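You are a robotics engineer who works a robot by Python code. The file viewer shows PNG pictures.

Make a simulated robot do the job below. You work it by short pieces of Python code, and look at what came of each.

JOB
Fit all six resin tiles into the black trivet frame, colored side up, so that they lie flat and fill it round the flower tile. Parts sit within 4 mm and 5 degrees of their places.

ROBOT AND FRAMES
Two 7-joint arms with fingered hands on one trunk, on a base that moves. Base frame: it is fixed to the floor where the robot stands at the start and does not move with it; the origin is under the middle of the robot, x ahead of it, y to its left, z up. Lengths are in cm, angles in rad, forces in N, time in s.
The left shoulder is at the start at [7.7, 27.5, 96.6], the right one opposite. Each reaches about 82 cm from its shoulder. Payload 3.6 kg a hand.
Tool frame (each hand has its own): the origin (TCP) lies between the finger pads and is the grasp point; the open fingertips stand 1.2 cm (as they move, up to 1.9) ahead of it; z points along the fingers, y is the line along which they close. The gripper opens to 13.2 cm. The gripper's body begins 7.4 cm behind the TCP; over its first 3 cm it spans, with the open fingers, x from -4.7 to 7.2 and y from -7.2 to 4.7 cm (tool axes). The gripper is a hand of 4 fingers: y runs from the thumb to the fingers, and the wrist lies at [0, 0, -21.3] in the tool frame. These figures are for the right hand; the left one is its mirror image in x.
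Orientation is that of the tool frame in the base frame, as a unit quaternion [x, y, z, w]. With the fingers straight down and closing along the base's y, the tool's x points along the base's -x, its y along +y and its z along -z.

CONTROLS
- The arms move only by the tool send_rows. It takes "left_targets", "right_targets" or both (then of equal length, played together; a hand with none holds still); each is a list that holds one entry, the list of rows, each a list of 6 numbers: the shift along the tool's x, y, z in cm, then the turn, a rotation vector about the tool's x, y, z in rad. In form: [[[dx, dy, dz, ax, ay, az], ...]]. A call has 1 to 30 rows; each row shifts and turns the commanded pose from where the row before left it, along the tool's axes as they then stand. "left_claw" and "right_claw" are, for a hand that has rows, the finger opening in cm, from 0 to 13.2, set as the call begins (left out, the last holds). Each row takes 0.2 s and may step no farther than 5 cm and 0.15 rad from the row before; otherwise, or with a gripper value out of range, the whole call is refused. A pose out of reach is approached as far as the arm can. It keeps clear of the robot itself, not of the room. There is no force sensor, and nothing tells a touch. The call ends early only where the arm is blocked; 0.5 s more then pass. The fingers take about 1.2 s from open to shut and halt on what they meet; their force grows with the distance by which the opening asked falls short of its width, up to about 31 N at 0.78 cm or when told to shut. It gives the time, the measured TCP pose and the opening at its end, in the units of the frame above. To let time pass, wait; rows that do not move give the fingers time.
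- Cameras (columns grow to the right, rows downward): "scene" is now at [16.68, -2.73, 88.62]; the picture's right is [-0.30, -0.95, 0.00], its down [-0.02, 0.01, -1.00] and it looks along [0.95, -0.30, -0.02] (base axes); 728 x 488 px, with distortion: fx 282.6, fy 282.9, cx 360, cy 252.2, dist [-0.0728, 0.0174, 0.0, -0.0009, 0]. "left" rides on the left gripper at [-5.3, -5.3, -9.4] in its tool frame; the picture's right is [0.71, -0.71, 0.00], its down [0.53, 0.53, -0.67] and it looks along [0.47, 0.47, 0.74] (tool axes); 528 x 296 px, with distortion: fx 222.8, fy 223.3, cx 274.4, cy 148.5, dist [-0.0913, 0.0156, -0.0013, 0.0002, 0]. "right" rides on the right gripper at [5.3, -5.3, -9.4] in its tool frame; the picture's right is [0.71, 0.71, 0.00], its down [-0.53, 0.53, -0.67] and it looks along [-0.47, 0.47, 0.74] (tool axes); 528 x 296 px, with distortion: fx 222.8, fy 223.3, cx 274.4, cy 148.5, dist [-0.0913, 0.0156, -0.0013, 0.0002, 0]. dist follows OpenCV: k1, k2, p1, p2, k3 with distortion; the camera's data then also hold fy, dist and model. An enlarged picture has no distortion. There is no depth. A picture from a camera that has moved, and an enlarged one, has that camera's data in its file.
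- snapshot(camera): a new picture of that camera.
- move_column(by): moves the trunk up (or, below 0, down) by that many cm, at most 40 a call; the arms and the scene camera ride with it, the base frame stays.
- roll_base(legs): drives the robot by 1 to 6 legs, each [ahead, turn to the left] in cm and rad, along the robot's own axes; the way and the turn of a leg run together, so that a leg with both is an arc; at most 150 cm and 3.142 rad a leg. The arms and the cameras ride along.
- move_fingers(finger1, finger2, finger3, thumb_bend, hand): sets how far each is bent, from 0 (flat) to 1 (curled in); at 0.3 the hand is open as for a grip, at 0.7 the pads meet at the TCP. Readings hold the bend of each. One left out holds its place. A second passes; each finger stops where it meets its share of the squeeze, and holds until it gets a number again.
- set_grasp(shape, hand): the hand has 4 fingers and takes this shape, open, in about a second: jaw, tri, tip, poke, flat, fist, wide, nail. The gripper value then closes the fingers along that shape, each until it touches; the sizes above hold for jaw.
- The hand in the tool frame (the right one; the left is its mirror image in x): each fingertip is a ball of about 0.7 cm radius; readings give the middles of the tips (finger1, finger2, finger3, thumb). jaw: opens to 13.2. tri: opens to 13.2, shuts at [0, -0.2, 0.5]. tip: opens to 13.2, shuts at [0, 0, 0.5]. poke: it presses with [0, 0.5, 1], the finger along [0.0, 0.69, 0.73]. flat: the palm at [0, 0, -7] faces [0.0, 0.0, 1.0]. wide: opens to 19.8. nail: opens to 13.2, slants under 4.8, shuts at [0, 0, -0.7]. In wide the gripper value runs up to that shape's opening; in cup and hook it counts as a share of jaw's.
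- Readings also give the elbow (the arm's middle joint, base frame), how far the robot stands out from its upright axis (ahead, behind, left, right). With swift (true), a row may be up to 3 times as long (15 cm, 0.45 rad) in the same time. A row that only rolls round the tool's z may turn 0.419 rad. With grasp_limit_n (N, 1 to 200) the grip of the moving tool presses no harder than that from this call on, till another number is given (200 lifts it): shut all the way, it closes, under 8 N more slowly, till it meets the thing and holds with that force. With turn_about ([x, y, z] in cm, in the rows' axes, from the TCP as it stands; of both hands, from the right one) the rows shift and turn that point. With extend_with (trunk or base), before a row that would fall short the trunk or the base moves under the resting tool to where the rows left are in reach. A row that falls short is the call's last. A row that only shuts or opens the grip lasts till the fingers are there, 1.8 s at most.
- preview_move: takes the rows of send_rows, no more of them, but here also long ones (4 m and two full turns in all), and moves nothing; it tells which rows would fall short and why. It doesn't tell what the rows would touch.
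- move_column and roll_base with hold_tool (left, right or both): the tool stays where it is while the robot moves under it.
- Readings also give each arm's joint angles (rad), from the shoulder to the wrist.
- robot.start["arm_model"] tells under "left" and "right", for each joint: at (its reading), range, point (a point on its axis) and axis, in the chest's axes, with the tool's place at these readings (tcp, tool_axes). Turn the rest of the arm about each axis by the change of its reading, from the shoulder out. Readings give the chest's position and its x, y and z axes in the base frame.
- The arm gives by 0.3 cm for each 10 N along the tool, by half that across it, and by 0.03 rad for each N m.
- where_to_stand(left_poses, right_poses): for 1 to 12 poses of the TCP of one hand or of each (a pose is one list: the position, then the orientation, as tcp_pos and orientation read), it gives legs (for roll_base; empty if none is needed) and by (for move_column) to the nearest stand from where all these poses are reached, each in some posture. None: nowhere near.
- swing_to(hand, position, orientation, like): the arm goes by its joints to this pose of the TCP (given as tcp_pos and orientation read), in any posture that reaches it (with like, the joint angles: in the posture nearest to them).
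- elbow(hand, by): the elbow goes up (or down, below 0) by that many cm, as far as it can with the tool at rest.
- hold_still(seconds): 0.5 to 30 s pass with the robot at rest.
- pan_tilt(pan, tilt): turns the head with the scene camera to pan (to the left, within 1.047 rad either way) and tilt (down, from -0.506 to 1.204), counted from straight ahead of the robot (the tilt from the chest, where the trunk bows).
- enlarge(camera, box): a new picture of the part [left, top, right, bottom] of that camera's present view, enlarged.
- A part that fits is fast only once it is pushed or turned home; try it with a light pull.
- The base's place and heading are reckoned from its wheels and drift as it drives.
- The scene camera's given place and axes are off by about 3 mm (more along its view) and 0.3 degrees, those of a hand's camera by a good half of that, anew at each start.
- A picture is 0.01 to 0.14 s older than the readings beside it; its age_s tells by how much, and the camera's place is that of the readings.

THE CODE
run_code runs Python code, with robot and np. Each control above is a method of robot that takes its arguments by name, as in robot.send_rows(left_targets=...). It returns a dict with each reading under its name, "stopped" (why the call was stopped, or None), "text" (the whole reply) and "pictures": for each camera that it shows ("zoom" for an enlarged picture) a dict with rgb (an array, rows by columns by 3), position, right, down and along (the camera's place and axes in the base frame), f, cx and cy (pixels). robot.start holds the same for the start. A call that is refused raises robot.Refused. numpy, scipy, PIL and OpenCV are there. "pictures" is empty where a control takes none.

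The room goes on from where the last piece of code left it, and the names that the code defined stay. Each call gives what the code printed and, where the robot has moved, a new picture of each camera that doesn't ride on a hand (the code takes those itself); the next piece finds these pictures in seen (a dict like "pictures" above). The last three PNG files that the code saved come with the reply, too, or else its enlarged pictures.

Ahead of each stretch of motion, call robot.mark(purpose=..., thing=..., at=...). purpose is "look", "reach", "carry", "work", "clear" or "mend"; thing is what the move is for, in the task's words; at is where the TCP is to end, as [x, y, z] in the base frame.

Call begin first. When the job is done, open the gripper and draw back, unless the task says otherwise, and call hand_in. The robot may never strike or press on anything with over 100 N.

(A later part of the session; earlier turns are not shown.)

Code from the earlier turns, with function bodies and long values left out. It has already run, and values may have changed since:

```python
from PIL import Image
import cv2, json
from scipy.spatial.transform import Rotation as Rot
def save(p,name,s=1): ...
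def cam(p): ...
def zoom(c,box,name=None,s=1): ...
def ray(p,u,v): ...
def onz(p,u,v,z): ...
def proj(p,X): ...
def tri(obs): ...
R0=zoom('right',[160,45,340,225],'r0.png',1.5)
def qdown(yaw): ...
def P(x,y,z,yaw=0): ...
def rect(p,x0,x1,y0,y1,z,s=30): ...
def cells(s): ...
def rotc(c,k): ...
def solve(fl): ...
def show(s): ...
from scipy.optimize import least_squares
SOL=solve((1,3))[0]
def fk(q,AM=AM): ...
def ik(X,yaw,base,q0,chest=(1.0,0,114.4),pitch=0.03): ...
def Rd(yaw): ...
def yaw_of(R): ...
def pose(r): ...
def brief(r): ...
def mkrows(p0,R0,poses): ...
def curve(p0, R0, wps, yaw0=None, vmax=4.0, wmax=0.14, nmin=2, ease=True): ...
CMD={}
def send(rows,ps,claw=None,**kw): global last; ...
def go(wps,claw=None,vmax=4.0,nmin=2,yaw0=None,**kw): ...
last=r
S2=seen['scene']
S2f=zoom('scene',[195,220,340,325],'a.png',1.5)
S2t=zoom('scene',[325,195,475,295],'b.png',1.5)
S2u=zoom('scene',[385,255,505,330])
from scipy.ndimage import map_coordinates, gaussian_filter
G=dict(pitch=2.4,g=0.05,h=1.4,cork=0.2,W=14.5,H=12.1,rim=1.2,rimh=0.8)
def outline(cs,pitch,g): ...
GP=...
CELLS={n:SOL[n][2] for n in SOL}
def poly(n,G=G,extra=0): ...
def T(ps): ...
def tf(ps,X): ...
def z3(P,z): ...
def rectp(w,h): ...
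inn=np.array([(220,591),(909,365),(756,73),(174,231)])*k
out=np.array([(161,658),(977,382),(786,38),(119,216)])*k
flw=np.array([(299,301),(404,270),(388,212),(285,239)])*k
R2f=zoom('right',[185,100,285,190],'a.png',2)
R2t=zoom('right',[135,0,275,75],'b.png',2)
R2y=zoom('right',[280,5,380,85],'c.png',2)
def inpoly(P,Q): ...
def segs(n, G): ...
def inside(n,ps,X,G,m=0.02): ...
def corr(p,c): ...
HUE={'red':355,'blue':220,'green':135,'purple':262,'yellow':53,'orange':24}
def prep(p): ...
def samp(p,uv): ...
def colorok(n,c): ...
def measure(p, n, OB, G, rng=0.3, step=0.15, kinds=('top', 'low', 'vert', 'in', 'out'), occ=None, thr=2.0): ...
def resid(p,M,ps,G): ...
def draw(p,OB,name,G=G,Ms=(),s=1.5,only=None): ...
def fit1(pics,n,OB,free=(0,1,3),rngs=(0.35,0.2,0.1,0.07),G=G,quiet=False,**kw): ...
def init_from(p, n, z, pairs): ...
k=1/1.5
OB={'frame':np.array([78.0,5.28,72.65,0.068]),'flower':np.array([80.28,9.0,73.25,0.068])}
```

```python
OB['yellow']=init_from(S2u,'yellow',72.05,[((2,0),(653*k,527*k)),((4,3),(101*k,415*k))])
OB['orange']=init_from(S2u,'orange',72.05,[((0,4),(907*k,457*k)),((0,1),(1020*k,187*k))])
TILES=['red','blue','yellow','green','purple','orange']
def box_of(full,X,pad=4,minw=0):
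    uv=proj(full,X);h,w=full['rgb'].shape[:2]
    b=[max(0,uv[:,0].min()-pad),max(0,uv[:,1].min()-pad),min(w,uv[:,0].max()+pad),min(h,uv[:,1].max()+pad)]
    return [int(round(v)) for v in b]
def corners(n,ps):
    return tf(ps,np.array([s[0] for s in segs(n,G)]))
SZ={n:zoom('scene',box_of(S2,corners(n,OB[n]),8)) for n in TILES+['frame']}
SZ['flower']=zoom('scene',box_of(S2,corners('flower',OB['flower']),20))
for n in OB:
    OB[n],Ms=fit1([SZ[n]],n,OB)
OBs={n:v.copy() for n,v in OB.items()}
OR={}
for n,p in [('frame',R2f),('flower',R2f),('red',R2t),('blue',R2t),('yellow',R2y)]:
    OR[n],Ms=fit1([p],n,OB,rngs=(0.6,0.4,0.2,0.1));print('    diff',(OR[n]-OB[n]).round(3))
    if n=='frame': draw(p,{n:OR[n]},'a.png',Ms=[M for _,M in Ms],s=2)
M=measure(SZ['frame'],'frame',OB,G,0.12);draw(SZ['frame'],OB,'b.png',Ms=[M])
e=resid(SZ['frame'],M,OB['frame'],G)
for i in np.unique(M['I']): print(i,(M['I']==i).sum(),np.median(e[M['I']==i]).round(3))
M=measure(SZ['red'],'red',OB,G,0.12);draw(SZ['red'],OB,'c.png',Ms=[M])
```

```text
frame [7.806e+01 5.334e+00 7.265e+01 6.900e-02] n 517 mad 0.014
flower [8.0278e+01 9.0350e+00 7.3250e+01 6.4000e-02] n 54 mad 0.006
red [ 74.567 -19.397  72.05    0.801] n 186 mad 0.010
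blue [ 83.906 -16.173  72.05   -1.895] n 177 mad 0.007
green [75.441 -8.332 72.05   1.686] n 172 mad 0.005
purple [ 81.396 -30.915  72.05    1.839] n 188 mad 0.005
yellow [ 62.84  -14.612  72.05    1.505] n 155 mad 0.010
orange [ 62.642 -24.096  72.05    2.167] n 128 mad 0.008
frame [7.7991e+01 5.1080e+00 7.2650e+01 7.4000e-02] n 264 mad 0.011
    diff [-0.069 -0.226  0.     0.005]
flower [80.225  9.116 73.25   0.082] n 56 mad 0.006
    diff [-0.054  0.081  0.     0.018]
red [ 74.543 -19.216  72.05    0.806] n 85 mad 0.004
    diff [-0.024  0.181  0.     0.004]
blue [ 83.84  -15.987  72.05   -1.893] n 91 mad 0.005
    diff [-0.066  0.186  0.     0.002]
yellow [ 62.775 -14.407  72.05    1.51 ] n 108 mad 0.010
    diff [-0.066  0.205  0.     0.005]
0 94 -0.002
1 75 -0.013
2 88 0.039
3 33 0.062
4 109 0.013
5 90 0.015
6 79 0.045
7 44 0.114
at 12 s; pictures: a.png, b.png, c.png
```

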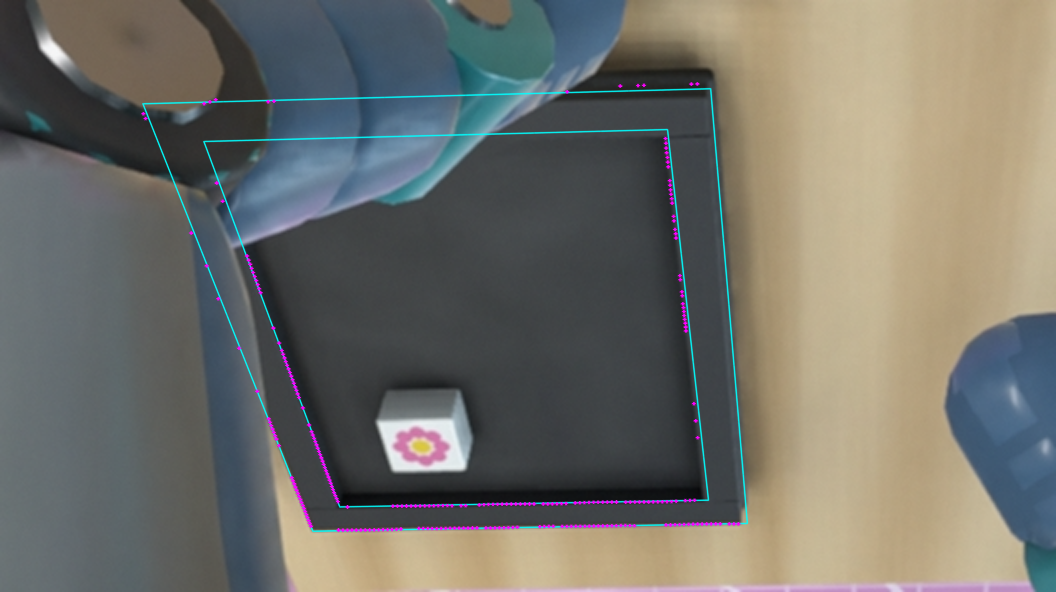

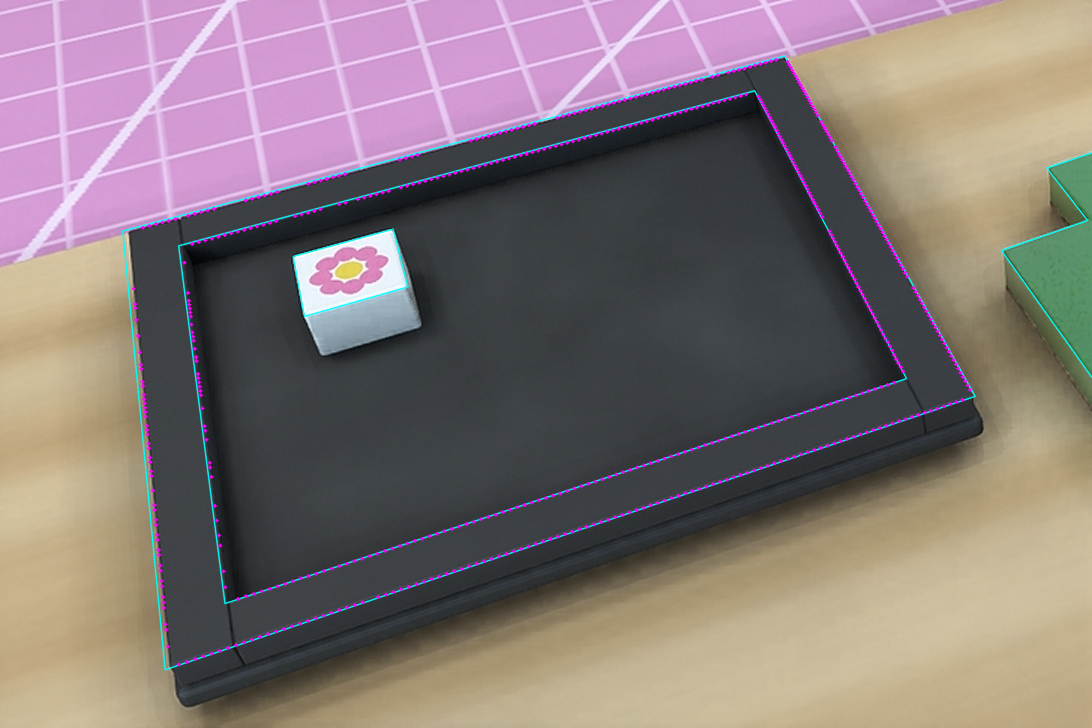

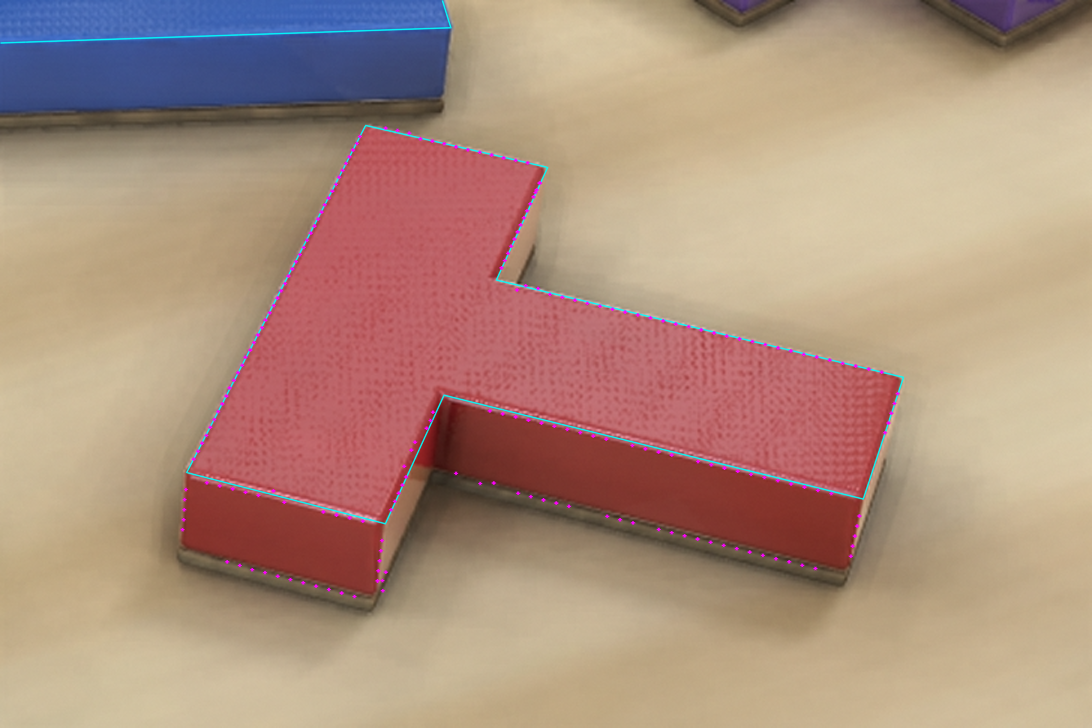

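```python
G.update(W=14.4,H=12.0)
CMD['p'],CMD['R']=pose(last)
# keep the known commanded tilt: the command before the drive was exactly vertical
CMD['R']=Rd(0.49+0.340)
CMD['p']=np.array([27.45,3.585,0])+Rot.from_euler('z',0.340).apply(np.array([33,-33,94])-[-0.36,0.07,0])
print(CMD['p'],pose(last)[0])
robot.mark(purpose='reach',thing='red tile',at=[74.55,-19.25,72.1])
r=go([(74.55,-19.25,75.5,0.803)])
def shots(names,pad=8):
    out={}
    for c in ('scene','right'):
        full=robot.snapshot(camera=c)['pictures'][c];out[c]=full
    return out
V=shots([]);print(cam(V['scene']),cam(V['right']))
save(V['right'],'a.png',2)
a=zoom('scene',[350,180,480,270],'b.png',1.5)
```

```text
[ 69.92871378 -16.4667674   94.        ] [ 69.71 -16.54  94.05]
t 13.4 stop None tcp [ 74.39 -19.23  75.73] yaw 0.7993 tilt [0.0074 0.0031] w 4.45 tips [[9.41, -0.02, -0.76], [0.03, 2.97, 0.57], [-9.43, 0.01, -0.8], [0.0, -2.9, 0.44]] q [1.051, 1.318, -1.606, 1.958, 1.271, -0.972, -1.077] chest [28.09, 3.92, 114.96]
   meas-cmd [-0.16  0.02  0.23] [ 0.0031 -0.0074 -0.0037]
{'position': array([ 42.5 ,   3.17, 103.21]), 'right': array([-3.742e-01, -9.273e-01,  5.000e-04]), 'down': array([-0.612 ,  0.2466, -0.7514]), 'along': array([ 0.6967, -0.2815, -0.6598]), 'f': 282.6, 'cx': 360.0, 'cy': 252.2, 'fy': 282.9, 'dist': array([-0.0728,  0.0174,  0.    , -0.0009,  0.    ]), 'model': 'radial', 'age_s': 0.113} {'position': array([ 74.41, -26.74,  84.92]), 'right': array([-0.9999, -0.014 , -0.0085]), 'down': array([-0.0162,  0.7408,  0.6715]), 'along': array([-0.0031,  0.6716, -0.7409]), 'f': 222.8, 'cx': 274.4, 'cy': 148.5, 'fy': 223.3, 'dist': array([-0.0913,  0.0156, -0.0013,  0.0002,  0.    ]), 'model': 'radial', 'age_s': 0.096}
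at 14 s; pictures: scene, a.png, b.png
```

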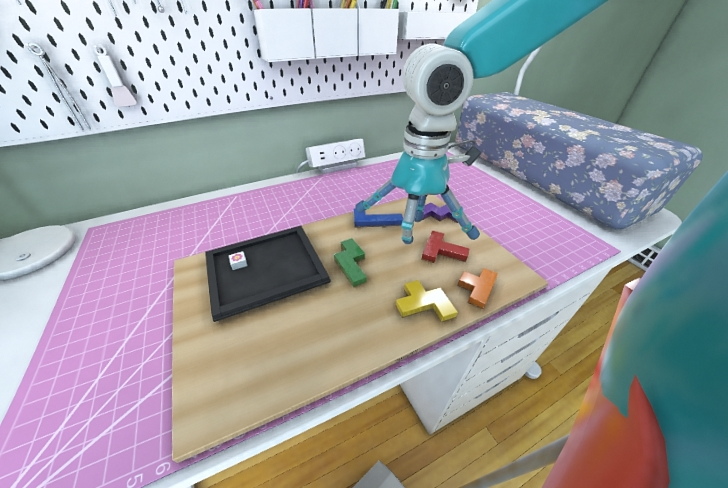

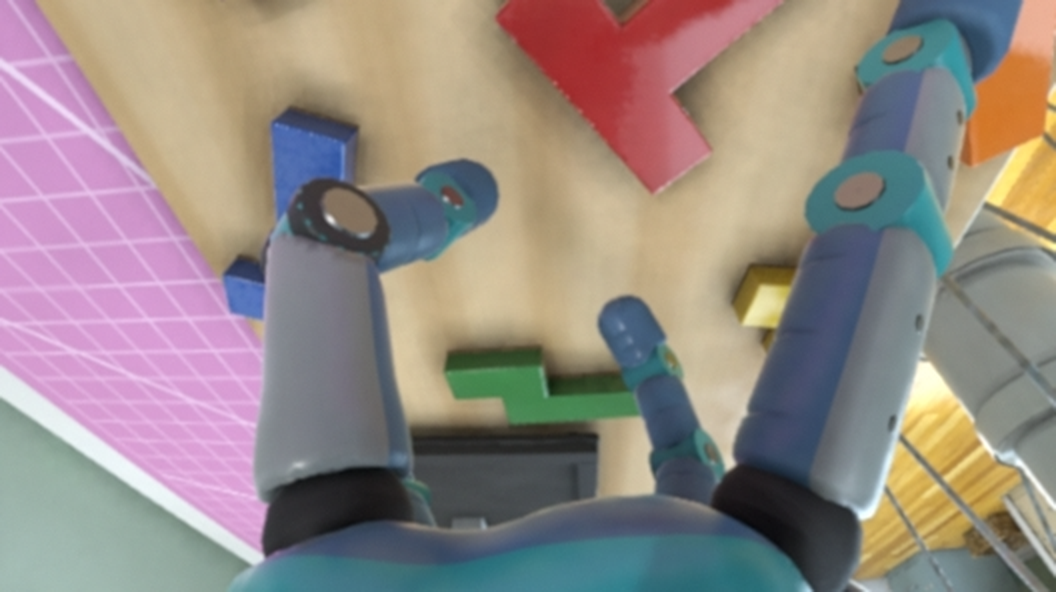

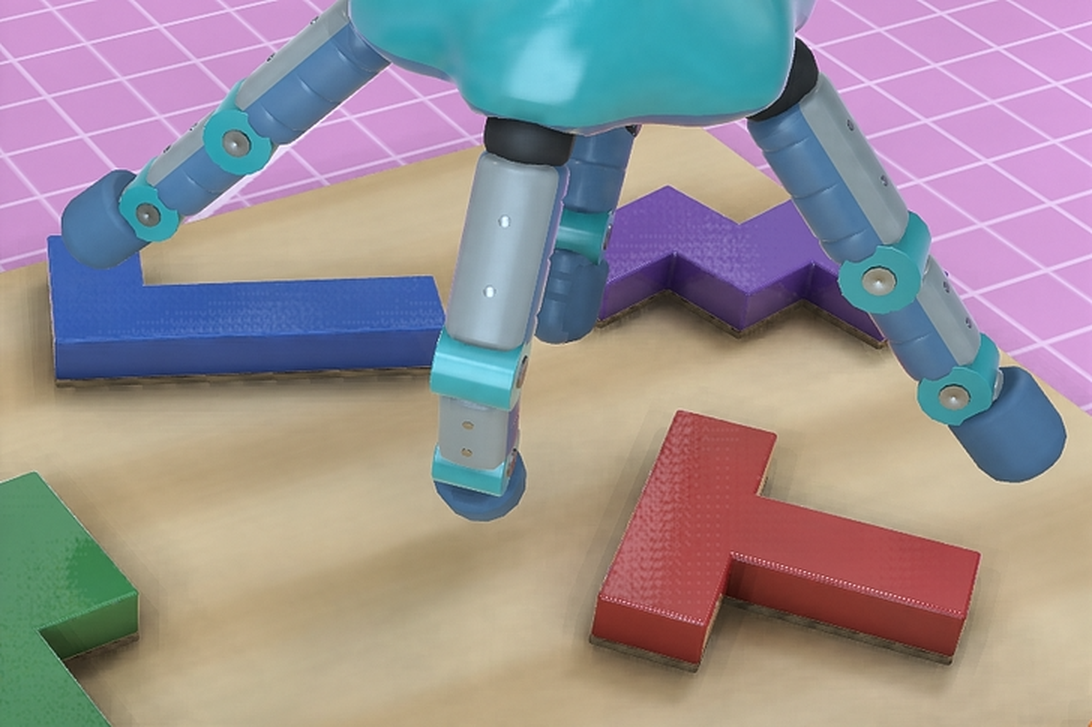

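```python
Sb=a
OB['red']=init_from(Sb,'red',72.05,[((3,5),(596*k,597*k)),((6,5),(679*k,409*k))])
S3=V['scene']
SZ3={n:zoom('scene',box_of(S3,corners(n,OB[n]),8)) for n in TILES+['frame']}
SZ3['flower']=zoom('scene',box_of(S3,corners('flower',OB['flower']),20))
for n in OB:
    OB[n],Ms=fit1([SZ3[n]],n,OB);print('     d',(OB[n]-OBs[n]).round(3))
R3=zoom('right',[130,0,420,230]);R3r=zoom('right',[240,0,400,100])
for n,p in [('red',R3r),('blue',R3),('green',R3)]:
    q,Ms=fit1([p],n,OB,rngs=(0.4,0.2,0.1));print('    diff',(q-OB[n]).round(3))
    q,Ms=fit1([p],n,OB,rngs=(0.4,0.2,0.1),free=(0,1,2,3));print('    diff',(q-OB[n]).round(3))
draw(R3,OB,'a.png',s=2);draw(R3r,OB,'b.png',s=2)
```

```text
frame [7.8028e+01 5.2890e+00 7.2650e+01 6.9000e-02] n 628 mad 0.008
     d [-0.032 -0.045  0.    -0.   ]
flower [8.0263e+01 9.0420e+00 7.3250e+01 6.5000e-02] n 58 mad 0.006
     d [-0.015  0.007  0.     0.001]
red [ 71.218 -24.54   72.05    0.766] n 177 mad 0.011
     d [-3.349 -5.143  0.    -0.035]
blue [ 83.938 -16.177  72.05   -1.899] n 170 mad 0.011
     d [ 0.032 -0.004  0.    -0.003]
green [75.441 -8.327 72.05   1.687] n 172 mad 0.005
     d [0.    0.004 0.    0.001]
purple [ 81.402 -30.844  72.05    1.818] n 84 mad 0.008
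     d [ 0.006  0.071  0.    -0.02 ]
yellow [ 62.851 -14.608  72.05    1.506] n 167 mad 0.011
     d [0.01  0.004 0.    0.001]
orange [ 62.654 -24.083  72.05    2.167] n 146 mad 0.009
     d [0.012 0.013 0.    0.   ]
red [ 71.075 -24.46   72.05    0.766] n 76 mad 0.010
    diff [-0.143  0.08   0.     0.   ]
red [ 71.044 -24.37   71.855   0.769] n 87 mad 0.005
    diff [-0.173  0.17  -0.195  0.003]
blue [ 83.998 -16.201  72.05   -1.953] n 27 mad 0.015
    diff [ 0.06  -0.025  0.    -0.054]
blue [ 83.838 -15.881  71.694  -1.882] n 43 mad 0.004
    diff [-0.1    0.295 -0.356  0.017]
green [75.214 -8.541 72.05   1.68 ] n 92 mad 0.012
    diff [-0.227 -0.214  0.    -0.007]
green [75.278 -8.186 71.781  1.688] n 117 mad 0.015
    diff [-0.163  0.142 -0.269  0.001]
at 14 s; pictures: a.png, b.png
```

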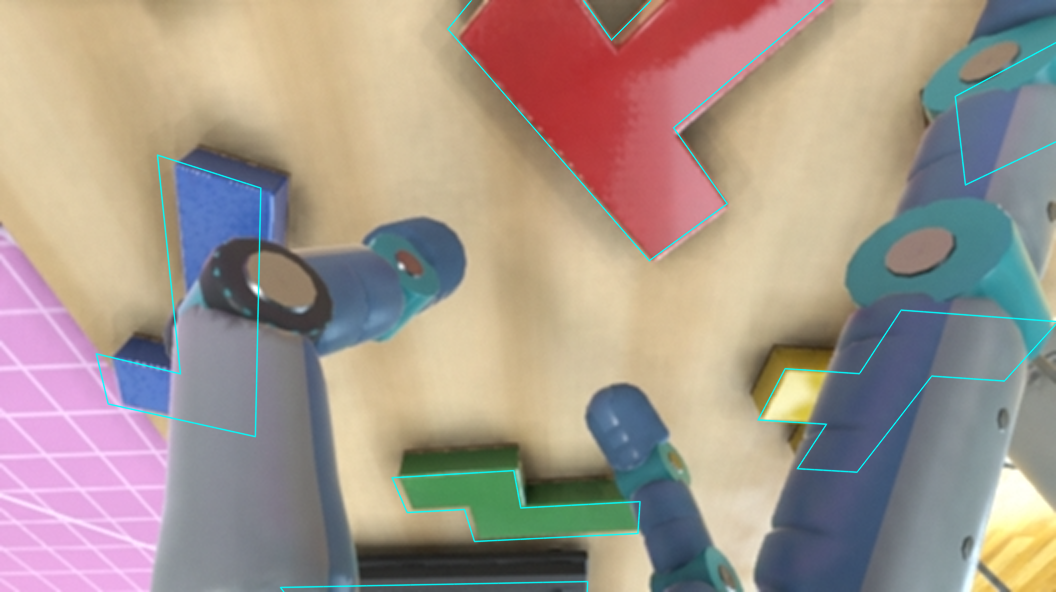

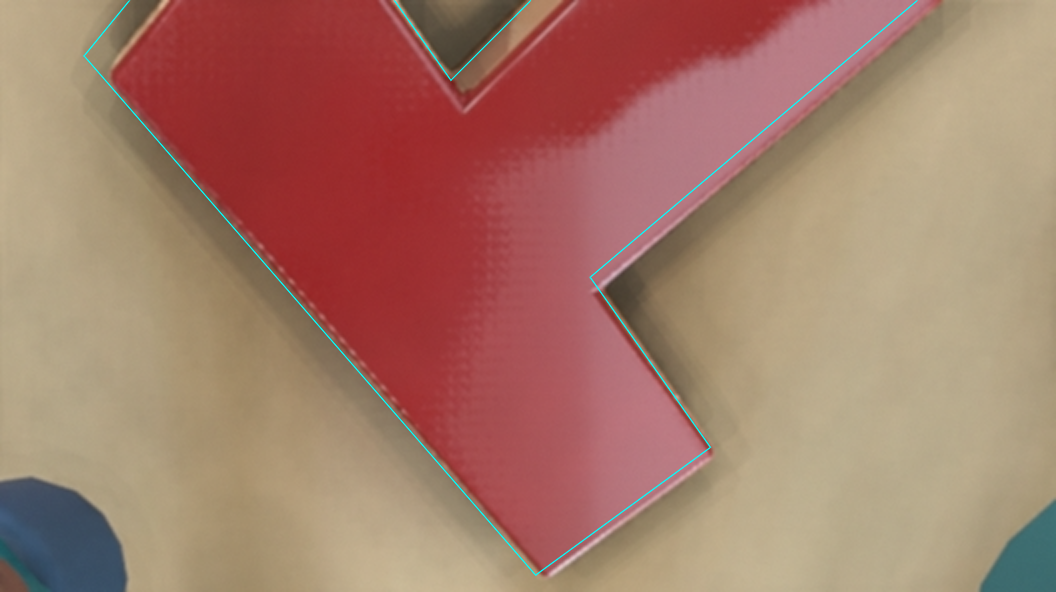

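```python
def tipsW(r):
    p,R=pose(r);return p+R.apply(np.array(r['right_fingertips']))
def drawtips(p,r,name,s=1.5,rad=0.7):
    im=cv2.resize(p['rgb'],None,fx=s,fy=s,interpolation=cv2.INTER_CUBIC)
    for X in tipsW(r):
        d=X-p['position'];D=np.linalg.norm(d);d=d/D
        if d@p['along']<0.2: continue
        a=np.cross(d,[0,0,1]);a/=np.linalg.norm(a);b=np.cross(d,a);t=np.linspace(0,2*np.pi,40)
        uv=(proj(p,X+rad*(np.cos(t)[:,None]*a+np.sin(t)[:,None]*b))+0.5)*s-0.5
        cv2.polylines(im,[np.round(uv*16).astype(np.int32)],True,(255,255,0),1,cv2.LINE_AA,4)
    Image.fromarray(im).save(name)
Fs=zoom('scene',[352,175,484,263]);drawtips(Fs,last,'a.png',s=2)
Fr=zoom('right',[190,70,370,200]);drawtips(Fr,last,'b.png',s=2.5)
```

```text
at 14 s; pictures: a.png, b.png
```

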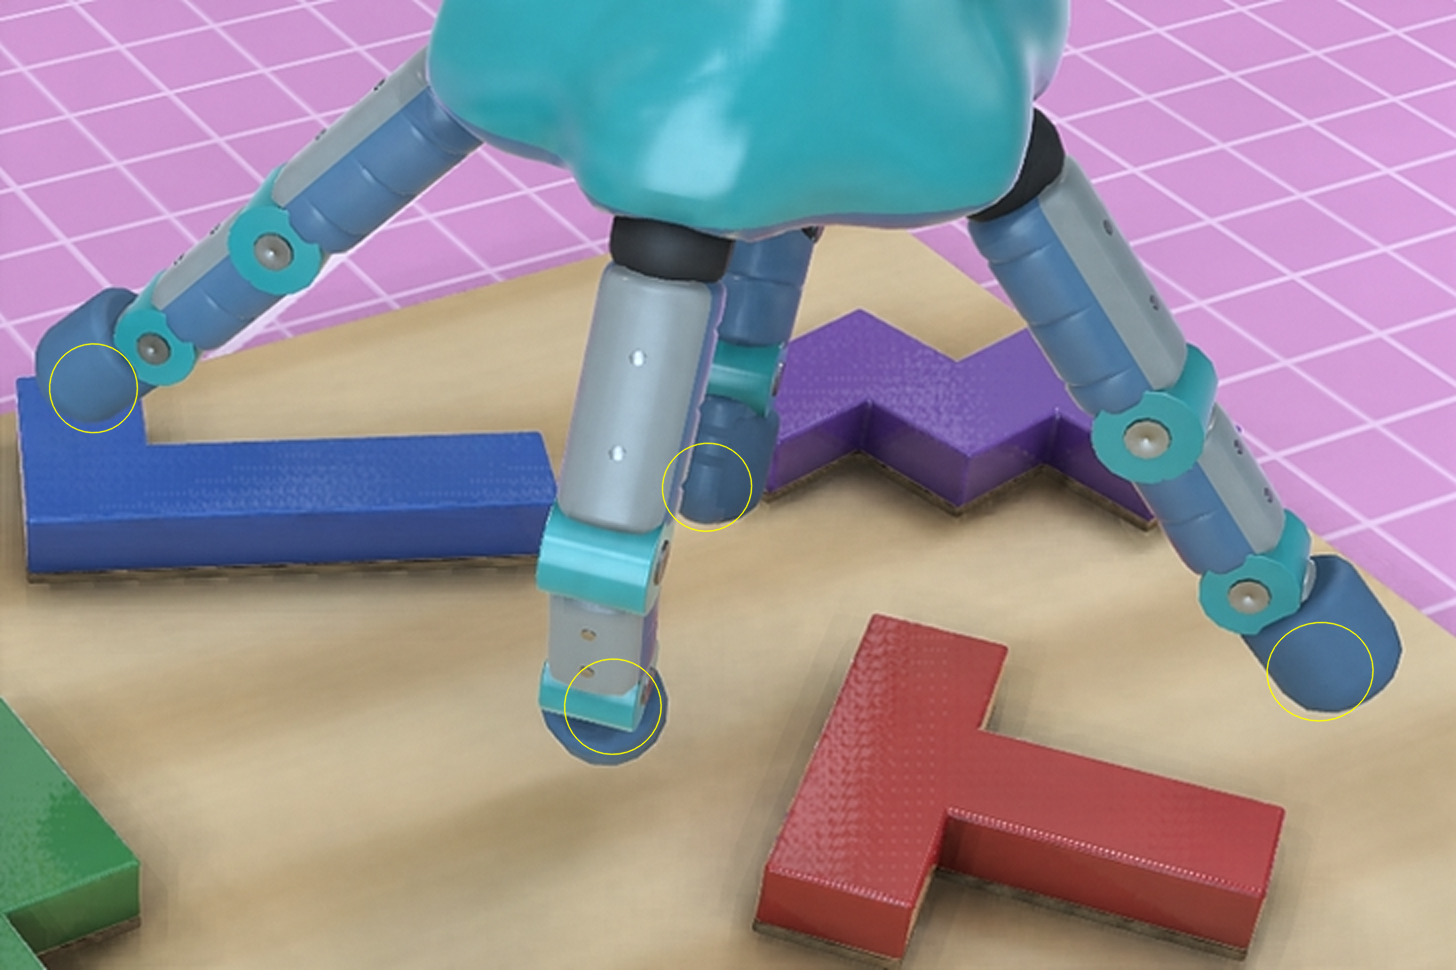

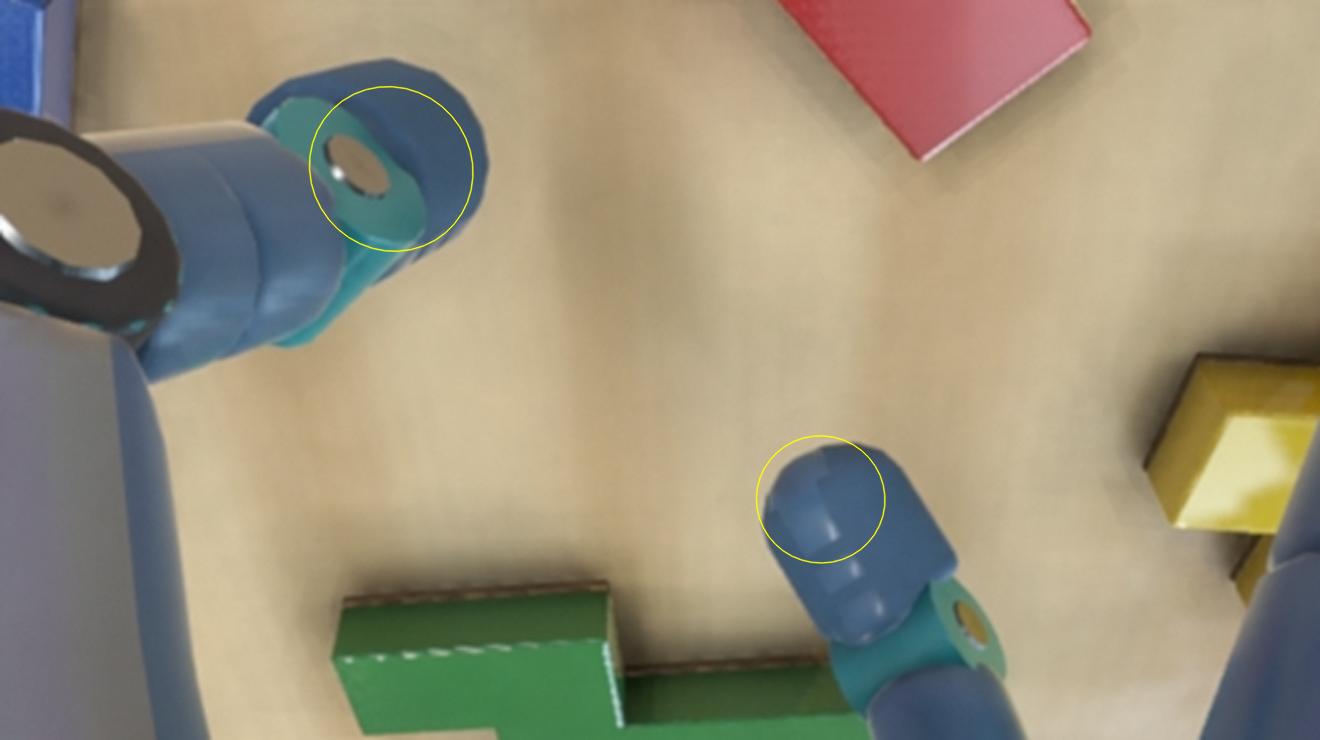

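```python
r=robot.snapshot(camera='right');print(r.keys());print(cam(r['pictures']['right']))
pv=robot.preview_move(right_targets=[[[0,0,0,0,0,0]]]);print(pv['text'],pv.keys())
# tool pose implied by a hand-camera picture
p=robot.start['pictures']
for nm,pp,rr in [('start',R0,robot.start),('now',r['pictures']['right'],last)]:
    tp,tR=pose(rr);print(nm,tR.inv().apply(pp['position']-tp).round(3),tR.inv().apply(np.array([pp['right'],pp['down'],pp['along']])).round(4).tolist())
```

```text
dict_keys(['stopped', 'text', 'taken', 'pictures'])
{'position': array([ 74.41, -26.74,  84.92]), 'right': array([-0.9999, -0.014 , -0.0085]), 'down': array([-0.0162,  0.7408,  0.6715]), 'along': array([-0.0031,  0.6716, -0.7409]), 'f': 222.8, 'cx': 274.4, 'cy': 148.5, 'fy': 223.3, 'dist': array([-0.0913,  0.0156, -0.0013,  0.0002,  0.    ]), 'model': 'radial', 'age_s': 0.096}
every row is in reach
right fingertips at the last pose, as now bent (base frame): [[67.8, -25.9, 76.4], [72.3, -17.2, 75.1], [80.9, -12.5, 76.5], [76.4, -21.2, 75.1]] dict_keys(['stopped', 'text', 'every row is in reach', 'right fingertips at the last pose, as now bent (base frame)', 'pictures'])
start [ 5.04 -5.31 -9.37] [[0.706, 0.7082, 0.001], [-0.5267, 0.5261, -0.6678], [-0.4734, 0.4709, 0.7444]]
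now [ 5.302 -5.279 -9.213] [[0.7072, 0.707, 0.0011], [-0.5247, 0.526, -0.6693], [-0.4738, 0.4728, 0.7429]]
at 14 s; pictures: scene
```

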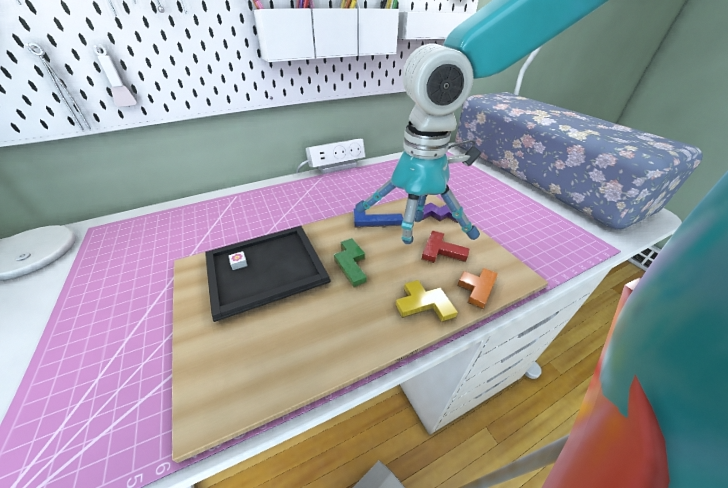

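```python
CMD['p']=np.array([74.37,-19.22,75.62]);CMD['R']=Rot.from_rotvec([0.002,-0.0075,0])*Rd(0.800)
print(CMD['R'].as_matrix()[:,2],pose(last)[1].as_matrix()[:,2])
OFF=np.array([-0.13,0.12,-0.13])
g=tf(OB['red'],[0,-0.1,0])[0]+OFF;print(g)
robot.mark(purpose='reach',thing='red tile',at=[float(g[0]),float(g[1]),72.0])
r=go([(g[0]+0.6,g[1]+0.9,74.9,0.772),(g[0],g[1],73.6,0.767)],vmax=2.0)
def tcp_preview():
    pv=robot.preview_move(right_targets=[[[0,0,0,0,0,0]]]);t=np.array(pv['right fingertips at the last pose, as now bent (base frame)']);return t
def handshots(boxes=([0,0,528,296],)):
    return [zoom('right',b) for b in boxes]
print(tcp_preview())
R4=zoom('right',[130,0,420,230]);print(cam(R4))
q,Ms=fit1([R4],'red',OB,rngs=(0.4,0.2,0.1),free=(0,1,2,3));print('    diff',(q-OB['red']).round(3))
draw(R4,{'red':q},'a.png',s=2,Ms=[M for _,M in Ms])
Fs=zoom('scene',[400,205,490,275]);drawtips(Fs,last,'b.png',s=1.5)
```

```text
[ 0.00749992  0.00199998 -0.99996988] [ 0.00737111  0.00311331 -0.99996799]
[ 71.01555067 -24.48945829  71.92      ]
t 15.0 stop None tcp [ 71.02 -24.49  73.55] yaw 0.7644 tilt [-0.0011 -0.0026] w 4.45 tips [[9.41, -0.02, -0.76], [0.03, 2.97, 0.57], [-9.43, 0.01, -0.8], [0.0, -2.9, 0.44]] q [0.944, 1.436, -1.639, 2.026, 1.185, -0.876, -1.061] chest [28.08, 3.91, 114.96]
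   meas-cmd [ 0.   -0.   -0.05] [-0.0026  0.0011 -0.0026]
[[ 64.2 -31.   74.4]
 [ 69.  -22.4  73.1]
 [ 77.8 -17.9  74.4]
 [ 73.  -26.5  73.1]]
{'position': array([ 70.9 , -31.95,  83.07]), 'right': array([-9.998e-01,  2.270e-02,  3.000e-04]), 'down': array([0.0171, 0.7444, 0.6676]), 'along': array([ 0.015 ,  0.6673, -0.7446]), 'f': 268.7, 'cx': 263.2, 'cy': 192.6, 'age_s': 0.115}
red [ 71.104 -24.428  71.476   0.792] n 63 mad 0.008
    diff [-0.113  0.112 -0.574  0.026]
at 15 s; pictures: scene, a.png, b.png
```

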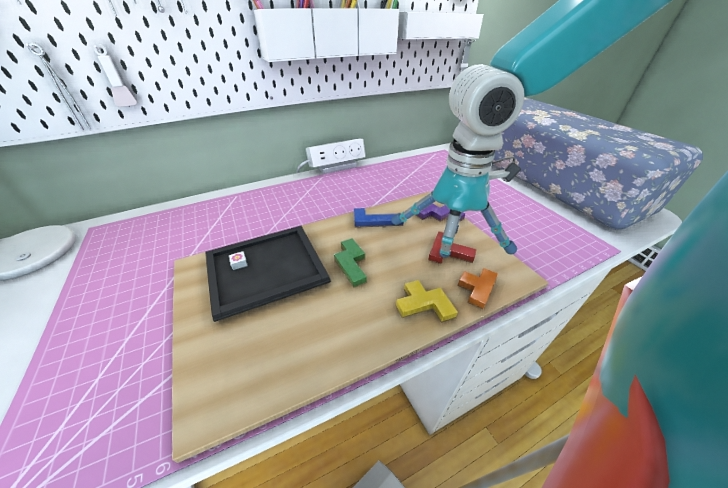

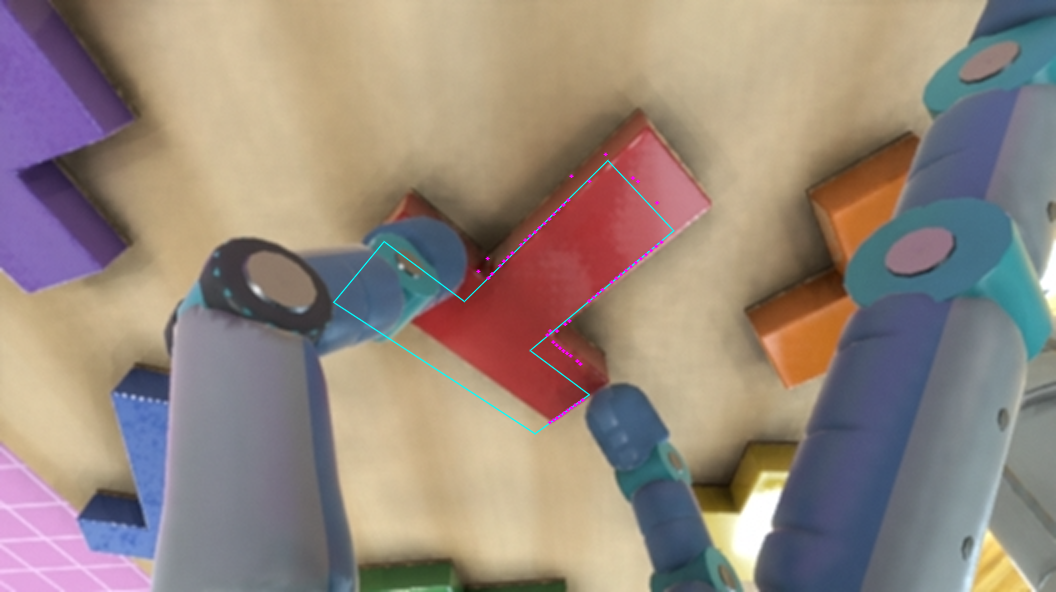

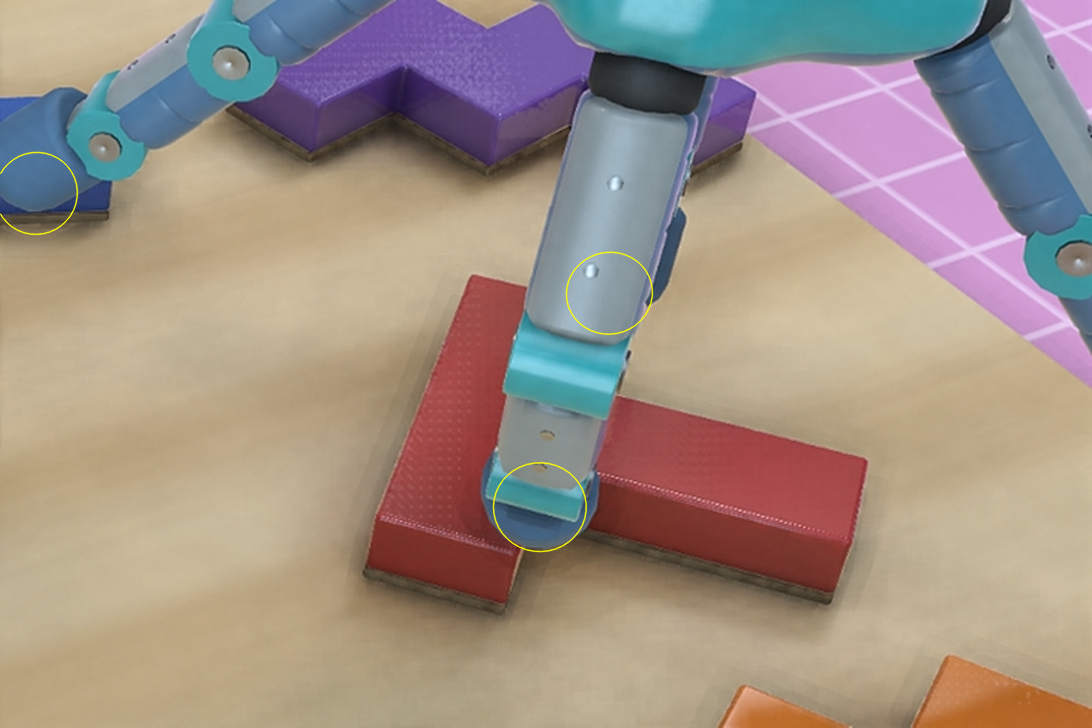

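```python
old=OB['red'].copy()
OB['red']=init_from(Fs,'red',72.05,[((3,5),(376*k,517*k)),((6,5),(472*k,275*k))])
OB['red'],_=fit1([Fs],'red',OB);print(OB['red']-old)
q,Ms=fit1([R4],'red',OB,rngs=(0.3,0.2,0.1),free=(0,1,2,3));print('    diff',(q-OB['red']).round(3))
import time;time.sleep(1.5)
Fs2=zoom('scene',[400,205,490,275]);q2,_=fit1([Fs2],'red',OB)
R4b=zoom('right',[130,0,420,230]);q,Ms=fit1([R4b],'red',OB,rngs=(0.3,0.2,0.1),free=(0,1,2,3));print('    diff',(q-OB['red']).round(3))
draw(R4b,{'red':q},'a.png',s=2,Ms=[M for _,M in Ms]);draw(Fs2,OB,'b.png')
```

```text
red [ 70.61  -25.468  72.05    0.769] n 135 mad 0.006
[-0.6076427  -0.92804161  0.          0.00325637]
red [ 70.478 -25.216  71.729   0.764] n 114 mad 0.008
    diff [-0.131  0.253 -0.321 -0.005]
red [ 70.612 -25.47   72.05    0.769] n 137 mad 0.006
red [ 70.484 -25.228  71.738   0.765] n 115 mad 0.009
    diff [-0.125  0.24  -0.312 -0.004]
at 15 s; pictures: a.png, b.png
```

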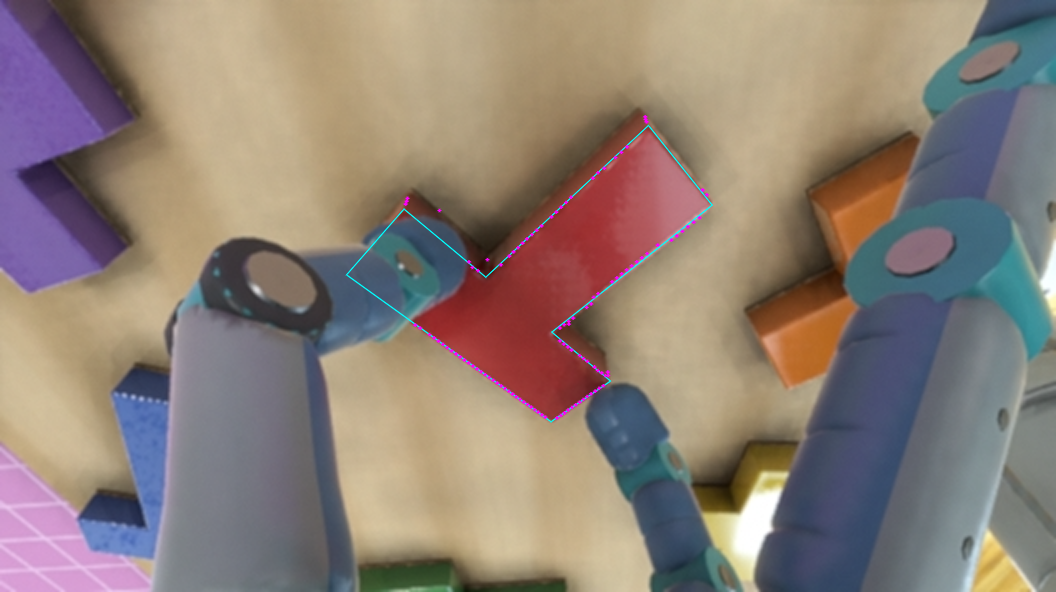

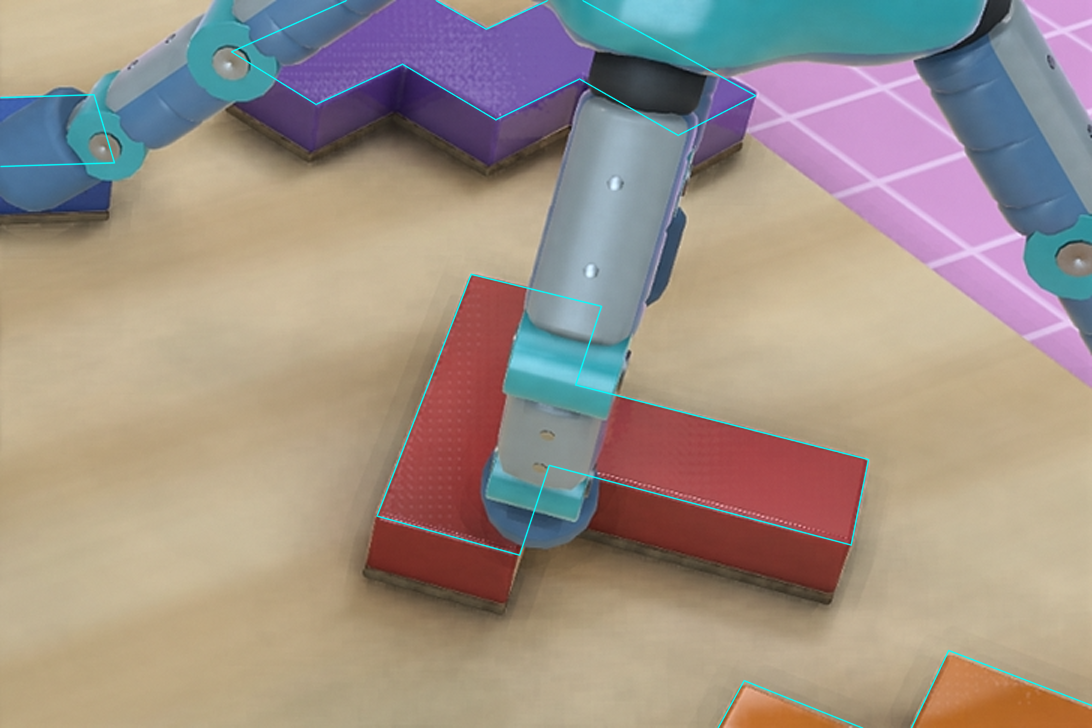

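```python
from scipy.sparse import lil_matrix
OB['purple']=OBs['purple'].copy();OB['blue']=OBs['blue'].copy()
R4all=[R4b,zoom('right',[60,0,240,200]),zoom('right',[230,30,400,160]),zoom('right',[340,50,480,170])]
red0=OBs['red'].copy()
# shots: (camera, pictures, {object: key})
SHOTS=[('scene',[SZ[n] for n in SZ],{**{n:n for n in OB},'red':'red0'}),
       ('right',[R2f,R2t,R2y],{'frame':'frame','flower':'flower','red':'red0','blue':'blue','yellow':'yellow'}),
       ('right',[R3],{'blue':'blue','green':'green'}),
       ('right',R4all[1:],{'red':'red','purple':'purple','orange':'orange'}),
       ('scene',[Fs2,zoom('scene',box_of(S3,corners('frame',OB['frame']),8))],{'red':'red','frame':'frame','flower':'flower'})]
def bundle(SHOTS,PS,G,gfree=(),MC=None,C=None,rngs=(0.25,0.12,0.08),zgroups=None,mount_free=True,sig=(0.07,0.002)):
    PS={k_:np.array(v,float) for k_,v in PS.items()};G=dict(G);keys=list(PS)
    MC=MC or {'scene':np.zeros(6),'right':np.zeros(6)};C=C or [np.zeros(6) for _ in SHOTS]
    zg=sorted(set(zgroups.values()))
    def pack(): return np.r_[MC['scene'],MC['right'],np.concatenate(C),np.concatenate([PS[k_][[0,1,3]] for k_ in keys]),[np.mean([PS[k_][2] for k_ in keys if zgroups[k_]==z]) for z in zg],[G[g_] for g_ in gfree]]
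    def unpack(x):
        mc={'scene':x[:6],'right':x[6:12]};i=12;c=[x[i+6*j:i+6*j+6] for j in range(len(SHOTS))];i+=6*len(SHOTS)
        zz=dict(zip(zg,x[i+3*len(keys):]));ps={k_:np.array([x[i+3*j],x[i+3*j+1],zz[zgroups[k_]],x[i+3*j+2]]) for j,k_ in enumerate(keys)};i+=3*len(keys)+len(zg)
        g=dict(G);g.update(zip(gfree,x[i:]));return mc,c,ps,g
    for rg in rngs:
        OBS=[]
        for j,(cn,pics,objs) in enumerate(SHOTS):
            ob={n:PS[k_] for n,k_ in objs.items()}
            for p in pics:
                prep(p);pc=corr(p,MC[cn]+C[j])
                for n in objs:
                    M=measure(pc,n,ob,G,rg,step=0.3)
                    if M is not None and len(M['I'])>8: OBS.append((j,cn,p,objs[n],M))
        def f(x):
            mc,c,ps,g=unpack(x);e=np.concatenate([resid(corr(p,mc[cn]+c[j]),M,ps[k_],g)*M['w'] for j,cn,p,k_,M in OBS])
            fs=max(0.02,rg/5);e=np.sign(e)*np.sqrt(np.log1p((e/fs)**2))*0.5
            return np.r_[e,mc['scene'][:3]/0.3,mc['scene'][3:]/0.005,mc['right'][:3]/0.17,mc['right'][3:]/0.003,np.concatenate([np.r_[a[:3]/sig[0],a[3:]/sig[1]] for a in c])]
        s=least_squares(f,pack(),max_nfev=8,x_scale='jac');MC,C,PS,G=unpack(s.x)
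    return MC,C,PS,G,OBS,s
PS={**{n:OB[n] for n in OB},'red0':red0}
zgr={k_:('t' if k_ not in('frame','flower') else k_) for k_ in PS}
t0=time.time()
MC,C,PS2,G2,OBS,s=bundle(SHOTS,PS,G,gfree=('g','cork','W','H','rim'),zgroups=zgr)
print(time.time()-t0,G2);print({k_:v.round(4) for k_,v in MC.items()});print(np.round(C,3))
for k_ in PS2: print(k_,PS2[k_].round(3))
for j,cn,p,k_,M in OBS:
    e=resid(corr(p,MC[cn]+C[j]),M,PS2[k_],G2);print(j,k_,len(e),np.median(np.abs(e)).round(3),end=' | ')
```

```text
73.10790848731995 {'pitch': 2.4, 'g': np.float64(0.05723119095714711), 'h': 1.4, 'cork': np.float64(0.29163610326156764), 'W': np.float64(14.518466624581244), 'H': np.float64(12.109655835324554), 'rim': np.float64(1.1748634138881537), 'rimh': 0.8}
{'scene': array([-0.0725,  0.1759, -0.0091, -0.0005, -0.0022, -0.0002]), 'right': array([-0.0189,  0.0076, -0.0492, -0.003 , -0.0007,  0.0009])}
[[-0.007  0.024  0.002  0.    -0.    -0.   ]
 [ 0.04  -0.092  0.049 -0.     0.     0.   ]
 [-0.025  0.043 -0.021 -0.001 -0.001  0.   ]
 [-0.018  0.049 -0.036 -0.    -0.     0.   ]
 [ 0.003 -0.014 -0.003 -0.001 -0.     0.   ]]
frame [7.8113e+01 5.5410e+00 7.2371e+01 6.9000e-02]
flower [8.0237e+01 9.2940e+00 7.3152e+01 5.6000e-02]
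red [ 70.535 -25.224  71.915   0.77 ]
blue [ 83.842 -15.914  71.915  -1.894]
green [75.372 -8.096 71.915  1.687]
purple [ 81.349 -30.622  71.915   1.84 ]
yellow [ 62.718 -14.332  71.915   1.508]
orange [ 62.544 -23.786  71.915   2.168]
red0 [ 74.496 -19.128  71.915   0.804]
0 red0 103 0.01 | 0 blue 30 0.006 | 0 red0 30 0.004 | 0 blue 96 0.005 | 0 yellow 92 0.009 | 0 orange 15 0.004 | 0 frame 91 0.003 | 0 red0 31 0.005 | 0 green 92 0.008 | 0 purple 112 0.006 | 0 yellow 16 0.006 | 0 orange 71 0.012 | 0 frame 366 0.005 | 0 flower 27 0.011 | 0 green 22 0.019 | 0 frame 125 0.009 | 0 flower 25 0.008 | 1 frame 206 0.006 | 1 flower 23 0.006 | 1 red0 45 0.005 | 1 blue 43 0.009 | 1 yellow 60 0.007 | 2 blue 17 0.014 | 2 green 58 0.012 | 3 red 53 0.008 | 3 purple 49 0.006 | 3 red 56 0.013 | 3 orange 38 0.011 | 3 red 17 0.017 | 3 orange 29 0.006 | 4 red 78 0.009 | 4 frame 369 0.005 | 4 flower 24 0.01 |
at 15 s; pictures: 073_zoom.png, 074_zoom.png, 075_zoom.png
```

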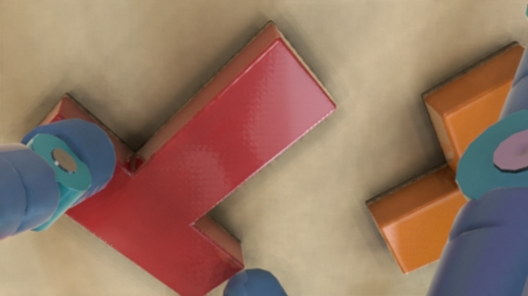

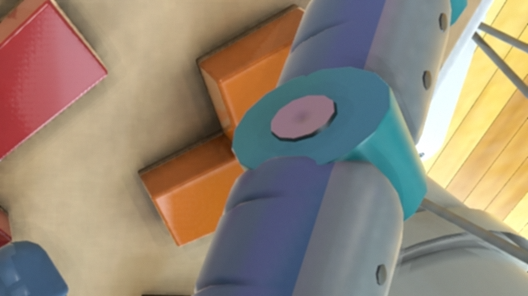

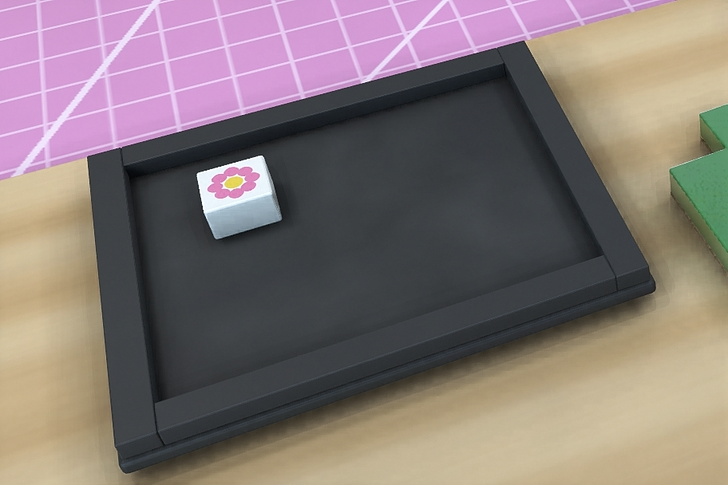

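```python
G=G2;G['rimh']=0.6;OB={n:PS2[n].copy() for n in OB}
pc=corr(S2f,MC['scene']+C[0])
def drop(p,top,bot,z):
    X=onz(p,*top,z);zs=np.linspace(z-2,z,201);uv=proj(p,np.c_[np.tile(X[:2],(201,1)),zs]);i=np.argmin(np.linalg.norm(uv-bot,axis=1));return round(z-zs[i],2)
print('flower h',drop(pc,np.array([299,301])*k,np.array([314,342])*k,73.15),drop(pc,np.array([404,270])*k,np.array([416,313])*k,73.15),'rim',drop(pc,np.array([756,73])*k,np.array([758,93])*k,72.37),drop(pc,np.array([174,231])*k,np.array([183,247])*k,72.37))
pc=corr(SZ['red'],MC['scene']+C[0]);print('tile h',drop(pc,np.array([383,523])*k,np.array([374,613])*k,71.915),drop(pc,np.array([863,498])*k,np.array([846,586])*k,71.915))
g=tf(OB['red'],[0,-0.1,0])[0]
robot.mark(purpose='reach',thing='red tile',at=[float(g[0]),float(g[1]),72.0])
r=go([(g[0],g[1],73.25,0.770),(g[0],g[1],72.0,0.770)],vmax=0.8)
r=send([[0]*6],[(CMD['p'],CMD['R'])],claw=0,grasp_limit_n=20)
def hpic(box): return corr(prep(zoom('right',box)),MC['right'])
def spic(box): return corr(prep(zoom('scene',box)),MC['scene'])
H=hpic([190,40,380,190]);q,Ms=fit1([H],'red',OB,rngs=(0.3,0.2,0.1),free=(0,1,2,3));draw(H,{'red':q},'a.png',s=2)
Fs=spic([400,205,490,275]);drawtips(Fs,last,'b.png',s=1.5)
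```

```text
flower h 1.28 1.33 rim 0.66 0.54
tile h 1.34 1.31
t 16.1 stop None tcp [ 70.34 -25.28  72.  ] yaw 0.7644 tilt [-0.0011 -0.0026] w 4.45 tips [[9.41, -0.02, -0.76], [0.03, 2.97, 0.57], [-9.43, 0.01, -0.8], [0.0, -2.9, 0.44]] q [0.906, 1.424, -1.651, 2.002, 1.147, -0.84, -1.056] chest [28.09, 3.92, 114.96]
   meas-cmd [-0.12  0.01  0.  ] [-0.0026  0.0011 -0.0056]
t 17.8 stop None tcp [ 70.37 -25.28  72.01] yaw 0.7644 tilt [-0.0011 -0.0026] w 1.88 tips [[8.8, -0.1, -0.33], [-0.01, 1.72, 0.52], [-8.87, -0.03, -0.3], [-0.06, -1.42, 0.4]] q [0.906, 1.424, -1.649, 2.002, 1.147, -0.84, -1.056] chest [28.08, 3.91, 114.96]
   meas-cmd [-0.09  0.01  0.01] [-0.0026  0.0011 -0.0056]
red [ 70.32  -25.017  71.946   0.758] n 107 mad 0.012
at 18 s; pictures: scene, a.png, b.png
```

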